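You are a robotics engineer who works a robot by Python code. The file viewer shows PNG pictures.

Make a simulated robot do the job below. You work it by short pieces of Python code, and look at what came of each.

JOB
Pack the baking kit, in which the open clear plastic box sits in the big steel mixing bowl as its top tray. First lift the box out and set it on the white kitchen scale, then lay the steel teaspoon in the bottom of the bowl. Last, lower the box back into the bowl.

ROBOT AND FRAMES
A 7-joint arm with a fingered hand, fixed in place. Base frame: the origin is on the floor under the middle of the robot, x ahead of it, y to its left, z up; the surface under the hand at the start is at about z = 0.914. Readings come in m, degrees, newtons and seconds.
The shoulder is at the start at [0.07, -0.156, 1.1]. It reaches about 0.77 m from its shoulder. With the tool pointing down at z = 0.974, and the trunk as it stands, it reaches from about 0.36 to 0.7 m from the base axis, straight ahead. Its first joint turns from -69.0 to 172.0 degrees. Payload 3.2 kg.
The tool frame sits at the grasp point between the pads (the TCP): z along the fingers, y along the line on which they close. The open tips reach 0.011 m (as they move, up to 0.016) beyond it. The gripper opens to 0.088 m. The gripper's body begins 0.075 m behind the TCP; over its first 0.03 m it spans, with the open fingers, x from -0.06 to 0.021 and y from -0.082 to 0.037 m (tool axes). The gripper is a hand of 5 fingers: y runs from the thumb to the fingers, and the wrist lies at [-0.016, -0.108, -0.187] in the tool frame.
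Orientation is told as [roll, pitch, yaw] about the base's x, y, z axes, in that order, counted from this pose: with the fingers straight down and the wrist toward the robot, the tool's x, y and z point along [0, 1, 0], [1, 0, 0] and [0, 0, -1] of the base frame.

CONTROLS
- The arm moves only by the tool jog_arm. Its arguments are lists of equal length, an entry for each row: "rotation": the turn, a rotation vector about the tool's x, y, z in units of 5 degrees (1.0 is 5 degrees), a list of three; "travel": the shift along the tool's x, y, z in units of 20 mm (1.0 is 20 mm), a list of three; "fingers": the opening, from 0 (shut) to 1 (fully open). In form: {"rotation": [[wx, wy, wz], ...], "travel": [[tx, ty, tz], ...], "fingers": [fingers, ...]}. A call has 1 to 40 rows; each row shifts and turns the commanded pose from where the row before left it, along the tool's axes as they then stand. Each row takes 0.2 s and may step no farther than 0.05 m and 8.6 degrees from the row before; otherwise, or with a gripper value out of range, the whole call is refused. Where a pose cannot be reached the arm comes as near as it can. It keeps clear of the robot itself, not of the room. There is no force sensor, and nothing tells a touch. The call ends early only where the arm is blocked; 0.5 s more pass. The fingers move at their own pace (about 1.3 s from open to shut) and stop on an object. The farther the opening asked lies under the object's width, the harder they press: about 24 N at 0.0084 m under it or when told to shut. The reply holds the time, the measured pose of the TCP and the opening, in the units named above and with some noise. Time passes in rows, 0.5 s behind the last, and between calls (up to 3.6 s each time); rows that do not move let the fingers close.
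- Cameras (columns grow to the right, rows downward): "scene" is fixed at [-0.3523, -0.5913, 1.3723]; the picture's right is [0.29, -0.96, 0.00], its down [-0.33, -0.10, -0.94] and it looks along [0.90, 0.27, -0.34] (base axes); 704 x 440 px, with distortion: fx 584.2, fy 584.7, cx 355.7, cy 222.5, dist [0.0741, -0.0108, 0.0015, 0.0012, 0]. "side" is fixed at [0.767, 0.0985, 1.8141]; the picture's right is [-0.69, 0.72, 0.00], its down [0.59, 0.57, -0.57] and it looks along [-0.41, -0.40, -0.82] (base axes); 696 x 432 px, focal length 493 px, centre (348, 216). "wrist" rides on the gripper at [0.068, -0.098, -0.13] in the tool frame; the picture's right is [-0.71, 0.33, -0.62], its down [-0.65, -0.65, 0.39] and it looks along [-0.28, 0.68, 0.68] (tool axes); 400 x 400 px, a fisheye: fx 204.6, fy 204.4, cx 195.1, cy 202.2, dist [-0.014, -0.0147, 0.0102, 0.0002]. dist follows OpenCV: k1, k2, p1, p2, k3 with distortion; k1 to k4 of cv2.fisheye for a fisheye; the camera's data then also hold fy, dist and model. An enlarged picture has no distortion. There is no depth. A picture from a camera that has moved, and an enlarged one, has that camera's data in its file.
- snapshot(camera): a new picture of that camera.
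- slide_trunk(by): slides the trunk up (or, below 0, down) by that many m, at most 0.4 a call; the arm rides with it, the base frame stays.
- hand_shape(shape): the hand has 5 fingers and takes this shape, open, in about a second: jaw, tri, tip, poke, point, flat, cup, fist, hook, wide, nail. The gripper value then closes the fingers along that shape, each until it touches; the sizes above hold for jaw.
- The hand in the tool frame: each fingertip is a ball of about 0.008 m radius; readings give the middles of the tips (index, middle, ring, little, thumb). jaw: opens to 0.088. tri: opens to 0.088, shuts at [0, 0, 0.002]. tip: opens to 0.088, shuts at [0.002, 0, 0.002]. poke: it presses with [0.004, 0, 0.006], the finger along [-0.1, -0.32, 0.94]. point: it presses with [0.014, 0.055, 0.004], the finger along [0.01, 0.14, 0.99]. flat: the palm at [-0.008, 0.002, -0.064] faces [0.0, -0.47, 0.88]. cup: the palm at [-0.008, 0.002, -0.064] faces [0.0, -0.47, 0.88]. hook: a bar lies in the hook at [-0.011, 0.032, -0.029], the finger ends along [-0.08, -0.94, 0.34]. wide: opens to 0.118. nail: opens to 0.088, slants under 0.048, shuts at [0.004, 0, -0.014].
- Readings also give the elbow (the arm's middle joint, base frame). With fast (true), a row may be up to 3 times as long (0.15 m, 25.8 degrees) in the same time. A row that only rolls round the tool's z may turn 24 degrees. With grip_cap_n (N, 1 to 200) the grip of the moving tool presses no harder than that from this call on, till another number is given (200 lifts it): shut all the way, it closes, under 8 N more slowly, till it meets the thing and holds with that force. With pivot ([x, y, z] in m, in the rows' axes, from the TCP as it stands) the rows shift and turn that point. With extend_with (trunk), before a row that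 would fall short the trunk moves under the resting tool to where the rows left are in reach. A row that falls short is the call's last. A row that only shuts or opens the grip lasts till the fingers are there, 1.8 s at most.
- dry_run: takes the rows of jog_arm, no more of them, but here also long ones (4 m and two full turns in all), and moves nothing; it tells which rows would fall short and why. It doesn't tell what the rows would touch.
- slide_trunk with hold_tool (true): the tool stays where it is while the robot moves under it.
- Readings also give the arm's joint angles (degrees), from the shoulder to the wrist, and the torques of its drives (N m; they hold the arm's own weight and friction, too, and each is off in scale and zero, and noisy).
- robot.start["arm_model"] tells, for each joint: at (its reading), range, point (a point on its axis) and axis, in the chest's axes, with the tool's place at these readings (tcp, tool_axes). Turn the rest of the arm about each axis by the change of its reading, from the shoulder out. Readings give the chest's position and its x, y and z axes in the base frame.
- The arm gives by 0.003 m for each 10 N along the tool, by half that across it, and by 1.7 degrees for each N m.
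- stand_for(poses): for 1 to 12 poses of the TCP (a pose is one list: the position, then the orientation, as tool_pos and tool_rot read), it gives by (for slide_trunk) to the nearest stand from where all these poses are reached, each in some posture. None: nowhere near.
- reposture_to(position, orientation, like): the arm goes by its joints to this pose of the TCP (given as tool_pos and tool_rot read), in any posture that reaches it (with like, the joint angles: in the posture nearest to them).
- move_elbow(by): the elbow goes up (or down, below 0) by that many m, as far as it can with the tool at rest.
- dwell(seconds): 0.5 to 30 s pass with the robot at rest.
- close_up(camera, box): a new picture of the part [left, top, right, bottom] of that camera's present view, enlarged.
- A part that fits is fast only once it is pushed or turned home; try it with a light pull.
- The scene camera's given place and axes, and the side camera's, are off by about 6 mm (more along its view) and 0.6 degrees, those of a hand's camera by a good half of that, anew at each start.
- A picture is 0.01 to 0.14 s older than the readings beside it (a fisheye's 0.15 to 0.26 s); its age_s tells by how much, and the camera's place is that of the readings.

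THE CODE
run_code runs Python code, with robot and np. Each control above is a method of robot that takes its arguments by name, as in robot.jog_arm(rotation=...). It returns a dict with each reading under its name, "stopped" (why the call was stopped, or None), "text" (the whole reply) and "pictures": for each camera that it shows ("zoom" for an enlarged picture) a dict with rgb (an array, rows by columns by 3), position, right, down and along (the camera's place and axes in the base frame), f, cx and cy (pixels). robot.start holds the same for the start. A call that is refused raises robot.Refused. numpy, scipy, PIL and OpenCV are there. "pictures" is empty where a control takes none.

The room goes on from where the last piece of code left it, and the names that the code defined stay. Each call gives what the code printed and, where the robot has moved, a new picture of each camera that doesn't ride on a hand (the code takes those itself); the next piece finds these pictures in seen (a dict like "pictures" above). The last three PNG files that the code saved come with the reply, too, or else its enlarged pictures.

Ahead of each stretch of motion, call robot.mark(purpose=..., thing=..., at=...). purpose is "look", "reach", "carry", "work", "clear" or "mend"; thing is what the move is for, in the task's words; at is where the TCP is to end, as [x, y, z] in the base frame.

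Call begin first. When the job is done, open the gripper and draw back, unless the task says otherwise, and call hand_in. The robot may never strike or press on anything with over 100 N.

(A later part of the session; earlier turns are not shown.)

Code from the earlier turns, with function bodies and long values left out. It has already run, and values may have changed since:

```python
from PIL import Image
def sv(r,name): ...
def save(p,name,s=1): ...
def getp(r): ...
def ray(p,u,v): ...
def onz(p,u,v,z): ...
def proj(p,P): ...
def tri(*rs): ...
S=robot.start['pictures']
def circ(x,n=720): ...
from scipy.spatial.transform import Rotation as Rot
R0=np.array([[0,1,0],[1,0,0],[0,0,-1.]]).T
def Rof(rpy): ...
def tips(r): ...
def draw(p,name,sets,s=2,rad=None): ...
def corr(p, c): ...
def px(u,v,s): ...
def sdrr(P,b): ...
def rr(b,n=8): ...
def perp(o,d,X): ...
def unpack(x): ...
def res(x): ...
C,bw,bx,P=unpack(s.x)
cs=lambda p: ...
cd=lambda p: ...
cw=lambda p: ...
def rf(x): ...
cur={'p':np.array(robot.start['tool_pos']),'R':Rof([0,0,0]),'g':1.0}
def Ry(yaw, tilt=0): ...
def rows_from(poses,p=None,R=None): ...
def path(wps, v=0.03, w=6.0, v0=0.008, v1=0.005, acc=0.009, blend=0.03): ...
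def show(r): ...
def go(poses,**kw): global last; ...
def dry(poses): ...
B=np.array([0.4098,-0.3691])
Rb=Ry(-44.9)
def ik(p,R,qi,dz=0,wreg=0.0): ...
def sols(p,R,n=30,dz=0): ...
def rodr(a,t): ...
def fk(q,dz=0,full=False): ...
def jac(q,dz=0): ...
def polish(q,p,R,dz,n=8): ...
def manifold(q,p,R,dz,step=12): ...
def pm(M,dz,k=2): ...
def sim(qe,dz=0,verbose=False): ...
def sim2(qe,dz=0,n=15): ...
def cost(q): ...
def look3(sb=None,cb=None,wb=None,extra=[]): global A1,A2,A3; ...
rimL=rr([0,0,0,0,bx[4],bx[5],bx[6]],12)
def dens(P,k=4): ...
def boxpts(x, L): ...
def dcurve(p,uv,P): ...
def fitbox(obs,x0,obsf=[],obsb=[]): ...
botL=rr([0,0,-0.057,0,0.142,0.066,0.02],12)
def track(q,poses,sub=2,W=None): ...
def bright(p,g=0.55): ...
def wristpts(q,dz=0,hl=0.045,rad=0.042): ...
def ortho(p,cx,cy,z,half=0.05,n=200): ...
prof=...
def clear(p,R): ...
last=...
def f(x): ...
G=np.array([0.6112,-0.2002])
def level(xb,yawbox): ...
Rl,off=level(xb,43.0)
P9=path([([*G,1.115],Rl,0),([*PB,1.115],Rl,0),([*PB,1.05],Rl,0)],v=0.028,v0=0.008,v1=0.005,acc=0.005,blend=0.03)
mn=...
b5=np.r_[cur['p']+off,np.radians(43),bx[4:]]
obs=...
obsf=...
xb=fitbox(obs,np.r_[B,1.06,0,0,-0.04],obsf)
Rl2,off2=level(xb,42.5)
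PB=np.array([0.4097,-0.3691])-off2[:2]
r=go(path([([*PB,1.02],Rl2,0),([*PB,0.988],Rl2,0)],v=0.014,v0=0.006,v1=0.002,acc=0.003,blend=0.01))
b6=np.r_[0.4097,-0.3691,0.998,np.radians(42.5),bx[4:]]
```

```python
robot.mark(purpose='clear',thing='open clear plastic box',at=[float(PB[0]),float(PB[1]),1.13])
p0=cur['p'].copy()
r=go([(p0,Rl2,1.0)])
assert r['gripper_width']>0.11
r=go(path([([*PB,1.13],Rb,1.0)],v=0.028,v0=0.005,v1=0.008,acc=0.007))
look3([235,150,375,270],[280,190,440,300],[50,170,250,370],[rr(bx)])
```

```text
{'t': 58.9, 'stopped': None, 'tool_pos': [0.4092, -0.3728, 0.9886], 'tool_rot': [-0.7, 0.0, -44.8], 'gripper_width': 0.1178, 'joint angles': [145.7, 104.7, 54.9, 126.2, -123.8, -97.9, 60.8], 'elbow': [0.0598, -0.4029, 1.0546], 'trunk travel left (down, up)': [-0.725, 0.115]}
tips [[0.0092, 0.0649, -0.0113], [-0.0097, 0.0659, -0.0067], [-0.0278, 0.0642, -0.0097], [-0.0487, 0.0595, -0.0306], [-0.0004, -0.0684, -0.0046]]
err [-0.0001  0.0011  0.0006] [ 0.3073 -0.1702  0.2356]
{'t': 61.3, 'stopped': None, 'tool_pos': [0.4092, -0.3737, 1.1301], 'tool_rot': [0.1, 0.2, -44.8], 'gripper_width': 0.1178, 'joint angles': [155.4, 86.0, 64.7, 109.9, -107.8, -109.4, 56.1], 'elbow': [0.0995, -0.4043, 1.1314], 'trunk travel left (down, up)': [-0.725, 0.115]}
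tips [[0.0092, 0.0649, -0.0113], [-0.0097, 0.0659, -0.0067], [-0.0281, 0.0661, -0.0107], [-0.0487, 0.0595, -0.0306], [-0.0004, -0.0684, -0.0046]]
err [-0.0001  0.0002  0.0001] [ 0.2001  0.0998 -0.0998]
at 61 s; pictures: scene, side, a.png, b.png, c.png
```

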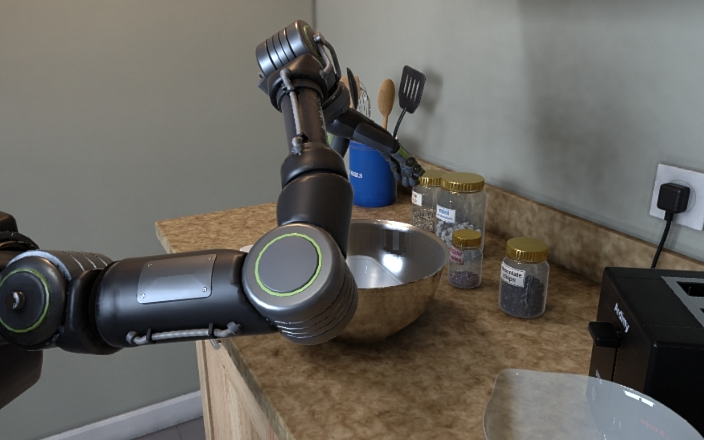

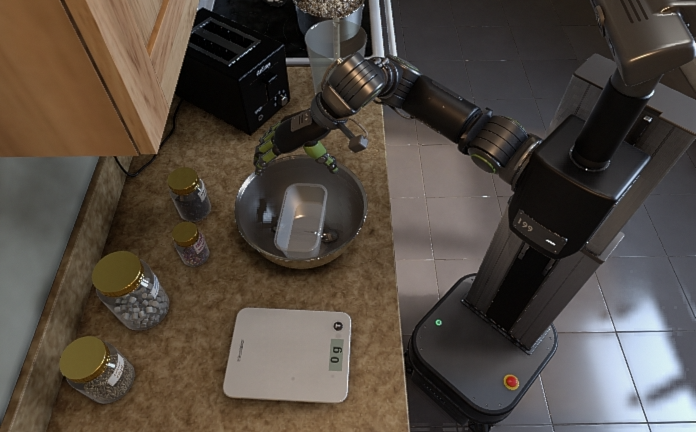

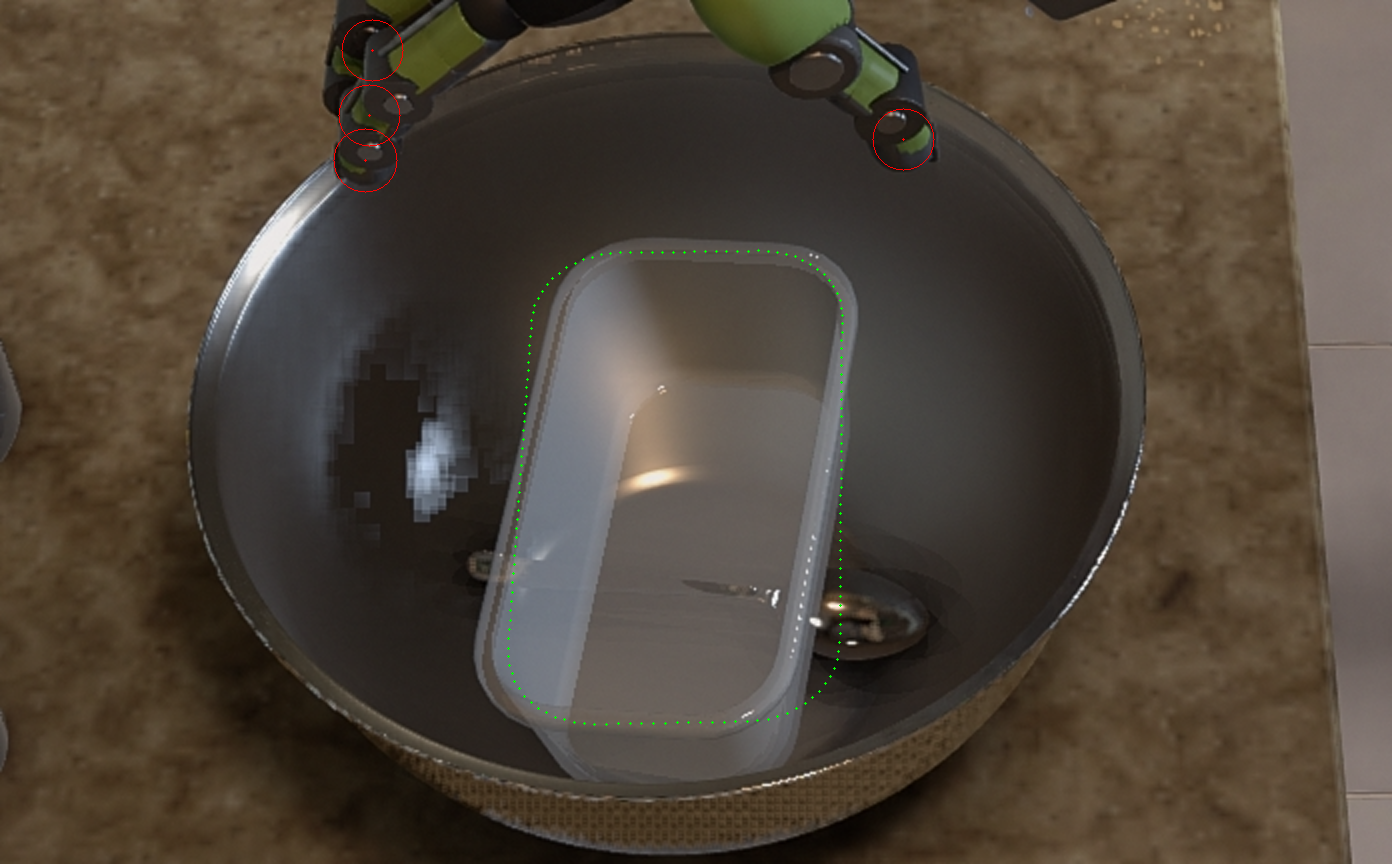

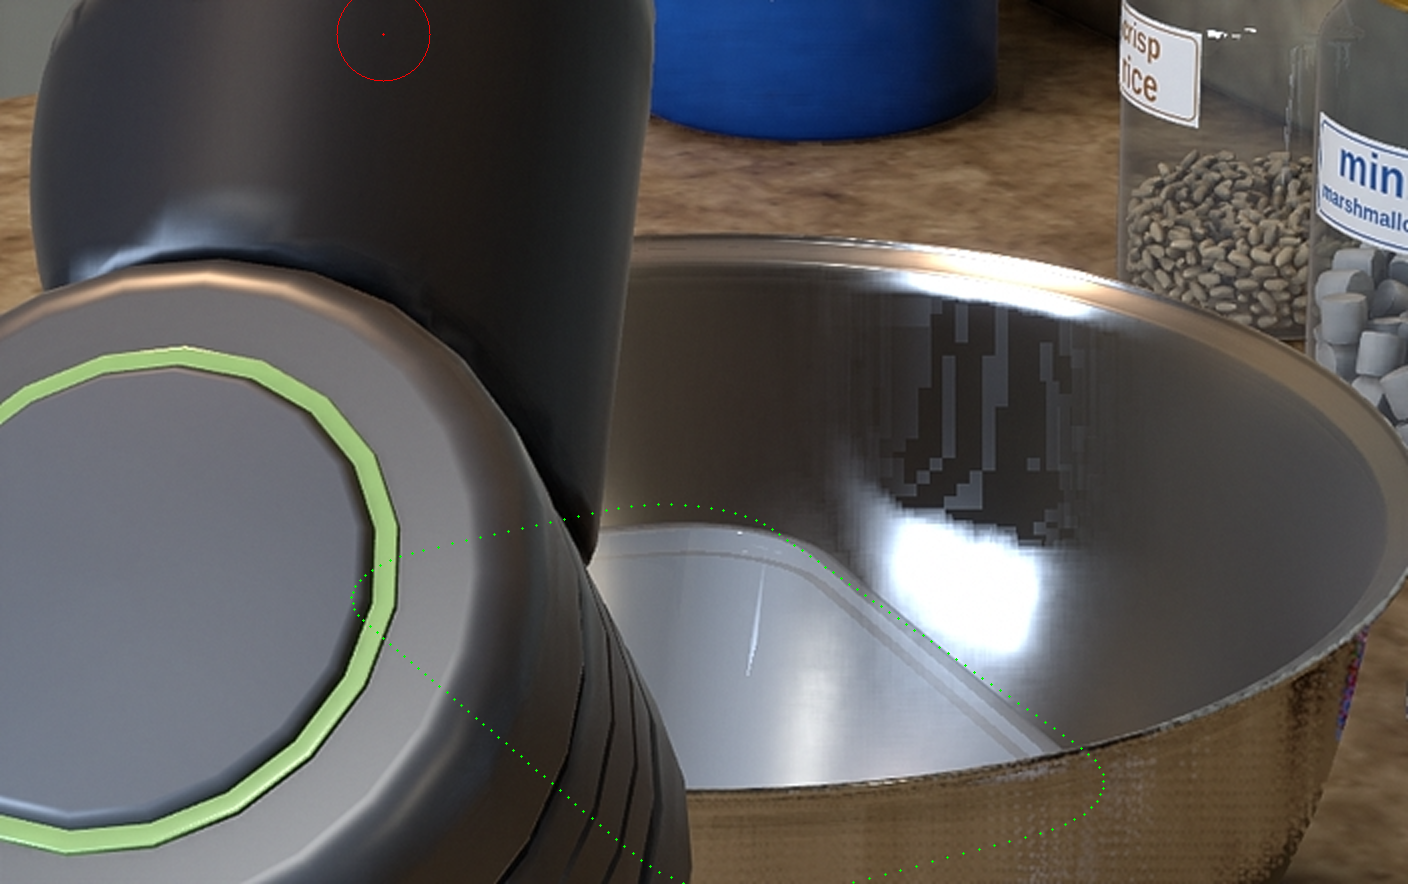

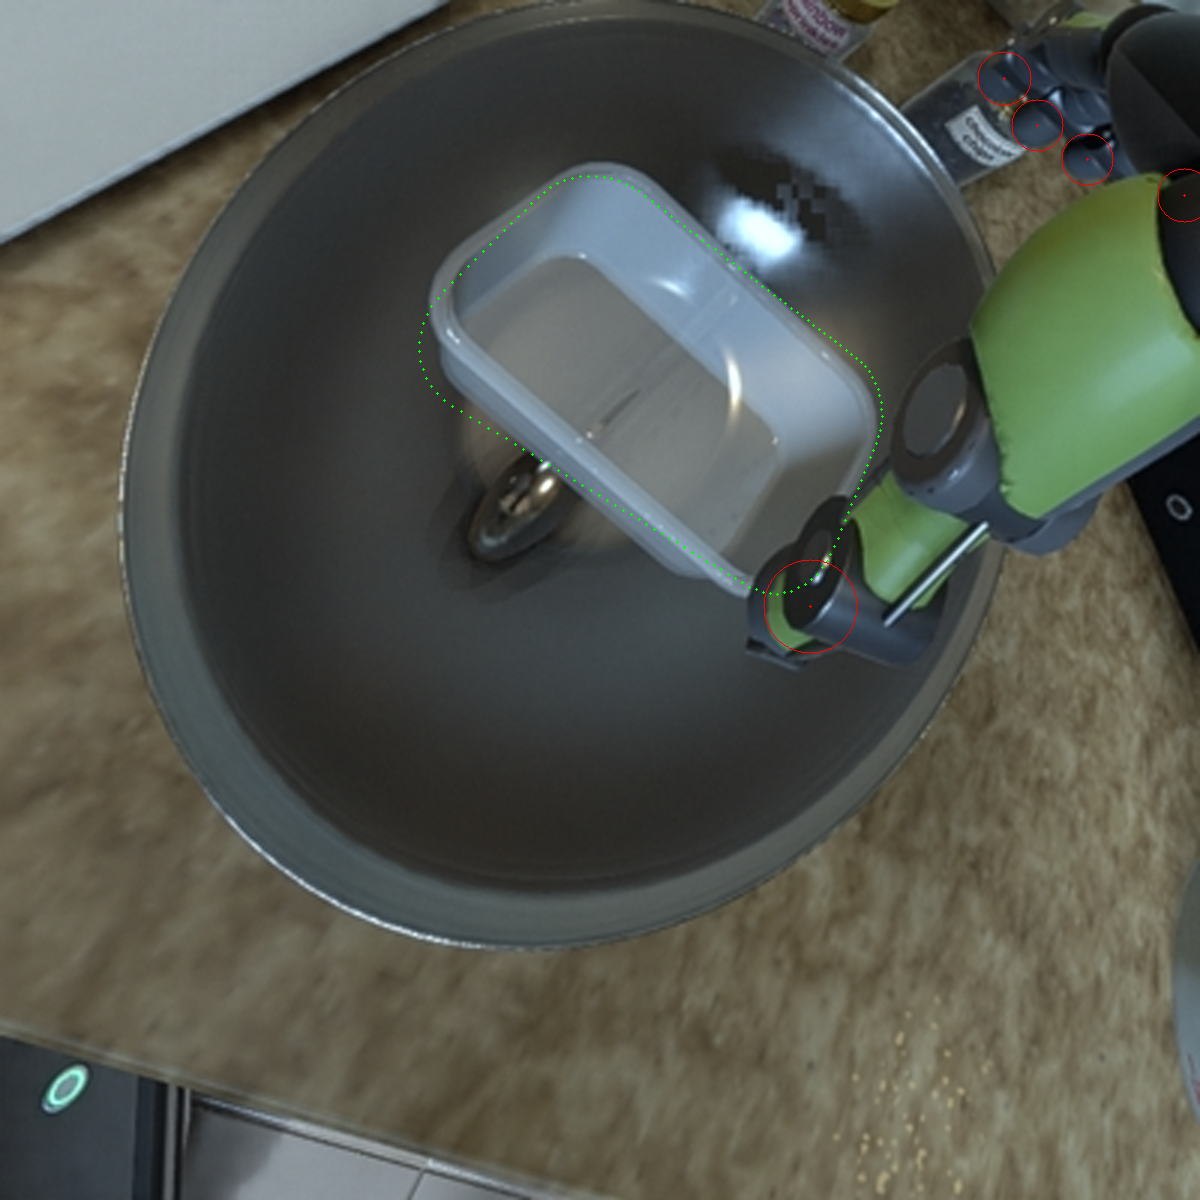

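```python
obs=[(cd(A1),px(*a,2)) for a in [(640,238),(720,240),(800,245),(845,270),(857,315),(835,480),(808,650),(770,716),(700,737),(620,734),(545,730),(495,705),(475,650),(512,480),(550,315),(580,260)]]
obs+=[(cs(A2),px(*a,2)) for a in [(600,529),(690,522),(760,528),(820,552),(940,648),(1050,738)]]
obs+=[(cw(A3),px(*a,3)) for a in [(600,162),(555,175),(490,222),(442,262),(430,295),(660,192),(760,283),(850,362),(880,420),(860,480)]]
obsf=[(cd(A1),px(*a,2)) for a in [(632,415),(670,380),(760,378),(605,540),(580,660)]]+[(cw(A3),px(*a,3)) for a in [(500,292),(565,255),(610,272),(700,365),(772,430),(760,490)]]
xb=fitbox(obs,np.r_[B,1.0,0,0,-0.1],obsf); print(xb[:3],np.degrees(xb[3:]))
Rbox=Rot.from_rotvec(xb[3:6]).as_matrix(); print('tilt',np.degrees(np.arccos(Rbox[2,2])),'rim z',boxpts(xb,rimL)[:,2].min(),boxpts(xb,rimL)[:,2].max(),'bottom z',boxpts(xb,botL)[:,2].min(),boxpts(xb,botL)[:,2].max())
r=robot.dwell(seconds=2); last=r
look3([235,150,375,270],None,[50,170,250,370],[boxpts(xb,rimL),circ(bw,150)])
e=getp(robot.snapshot(camera='side'))
Image.fromarray(np.concatenate([S['side']['rgb'],e['rgb']],0)).resize((1044,1296)).save('b.png')
```

```text
res [-1.1 -1.3 -1.  -0.7  0.4 -0.9 -1.   0.4  1.2  0.8  0.6  0.7 -0.7 -0.7 -0.1 -1.   1.6  1.1  0.8  0.5  0.2  0.3 -0.7 -1.2 -1.1 -0.6  0.3  0.8  0.4
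 -0.7  0.4  1.5 -0.5 -1.2 -1.2 -0.5 -0.8  0.3 -0.4 -2.2  1.8  1.7  5. ]
[ 0.4138 -0.3678  1.0002] [ 5.2705  3.6641 -7.8762]
tilt 6.41395699275761 rim z 0.9916402475326817 1.0086795512030282 bottom z 0.9365854411672491 0.9504479136247153
at 63 s; pictures: scene, side, a.png, c.png, b.png
```

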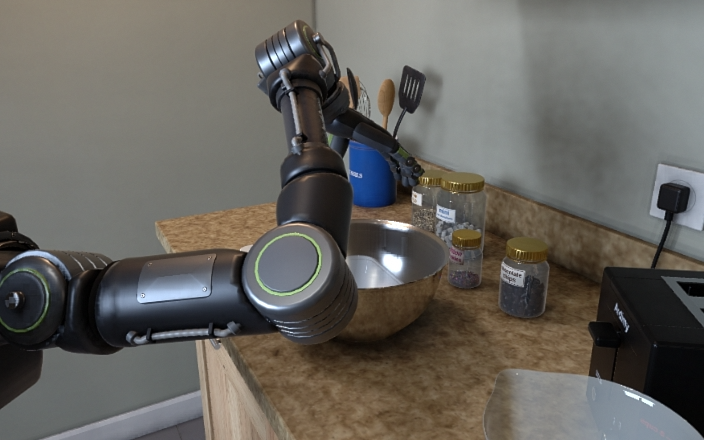

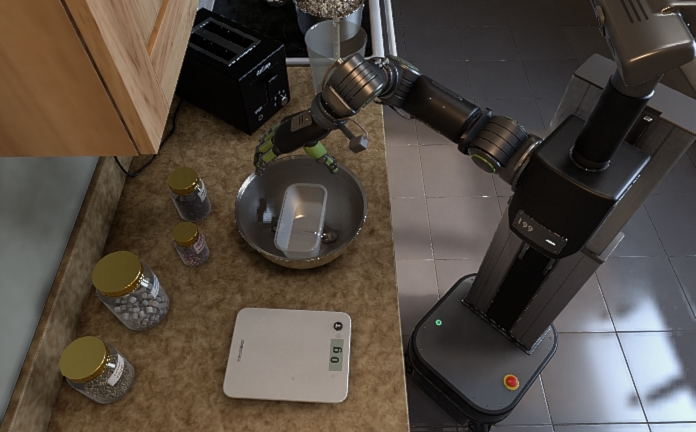

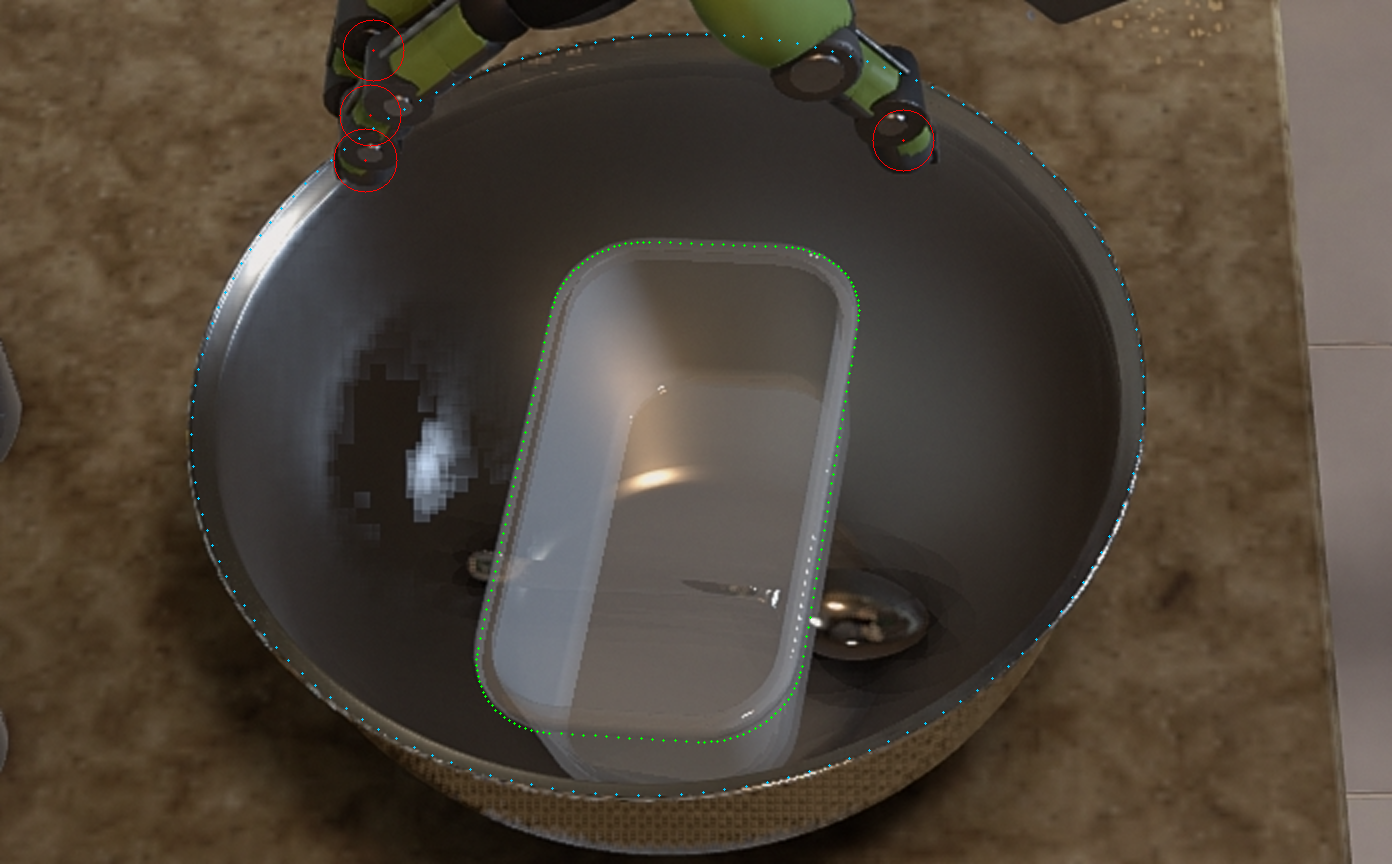

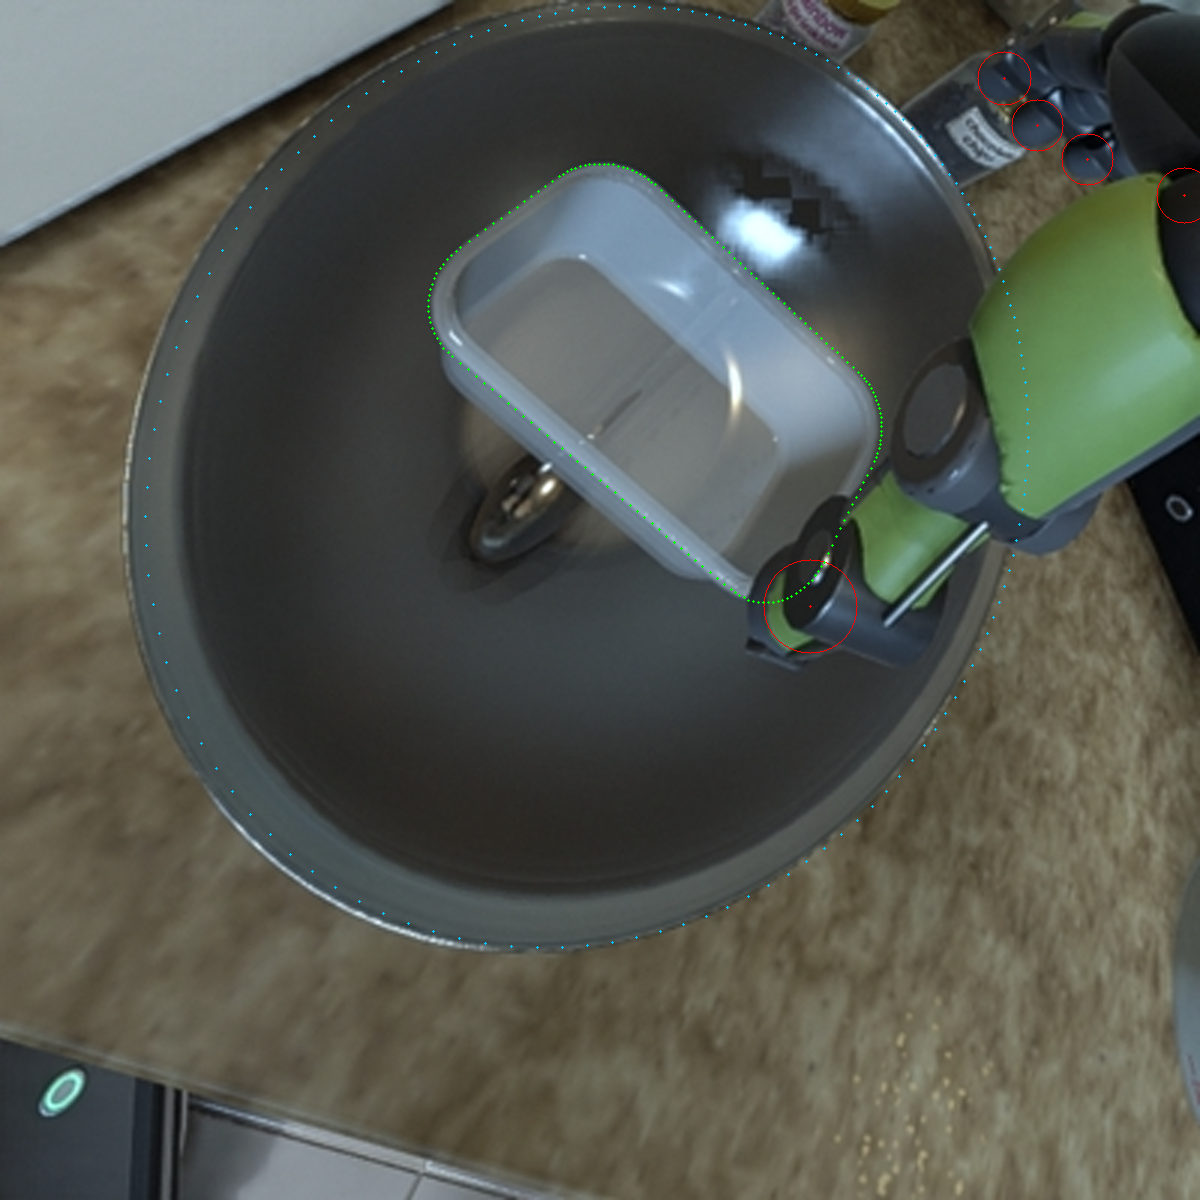

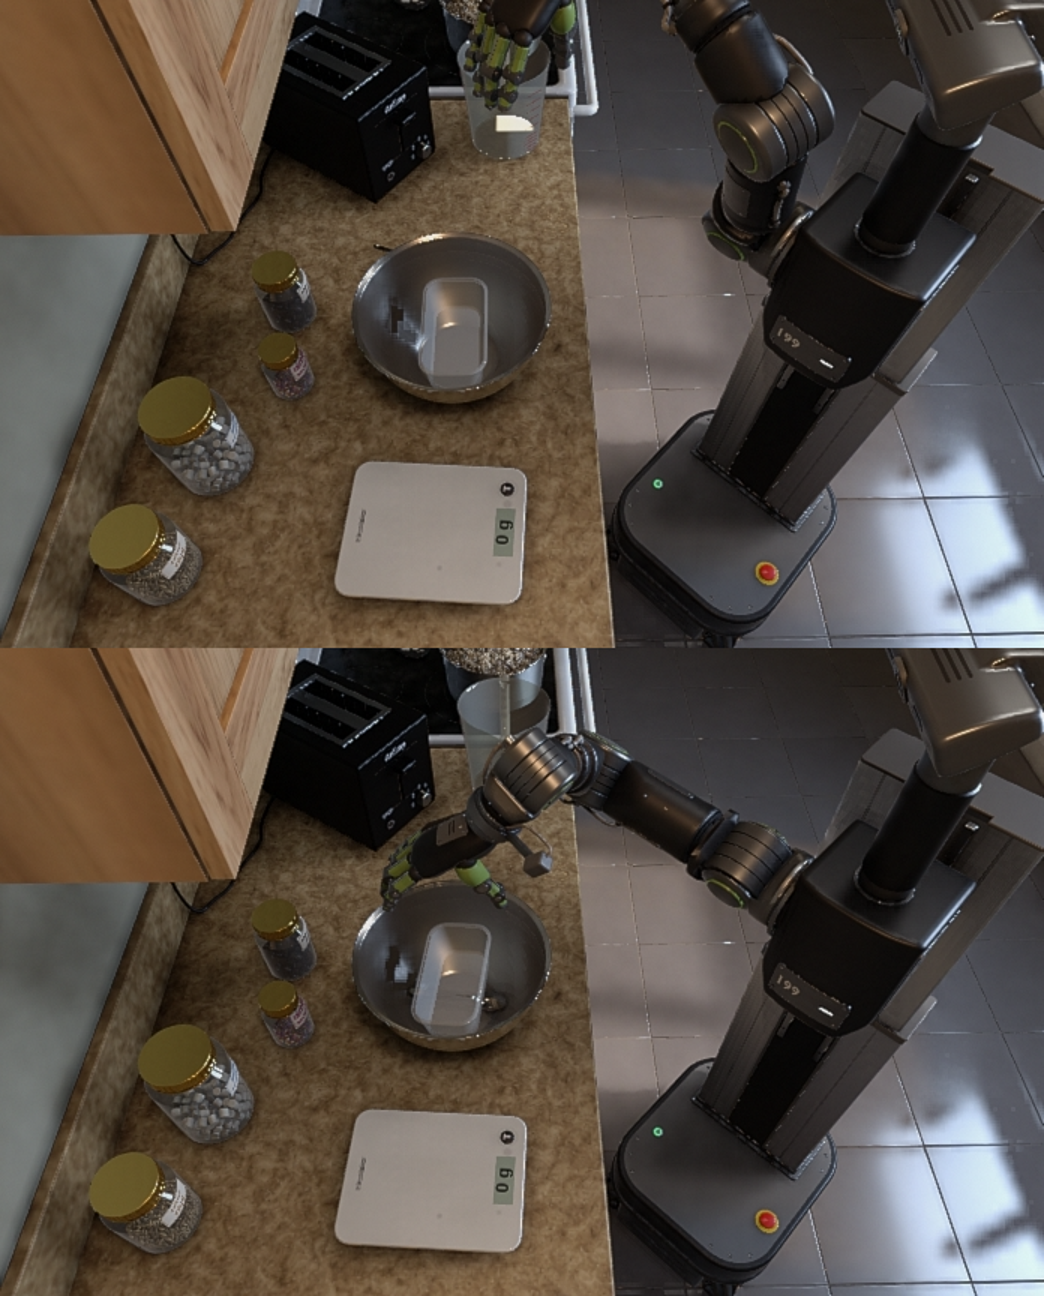

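Request:
hand_in()

```text
Handed in.
```

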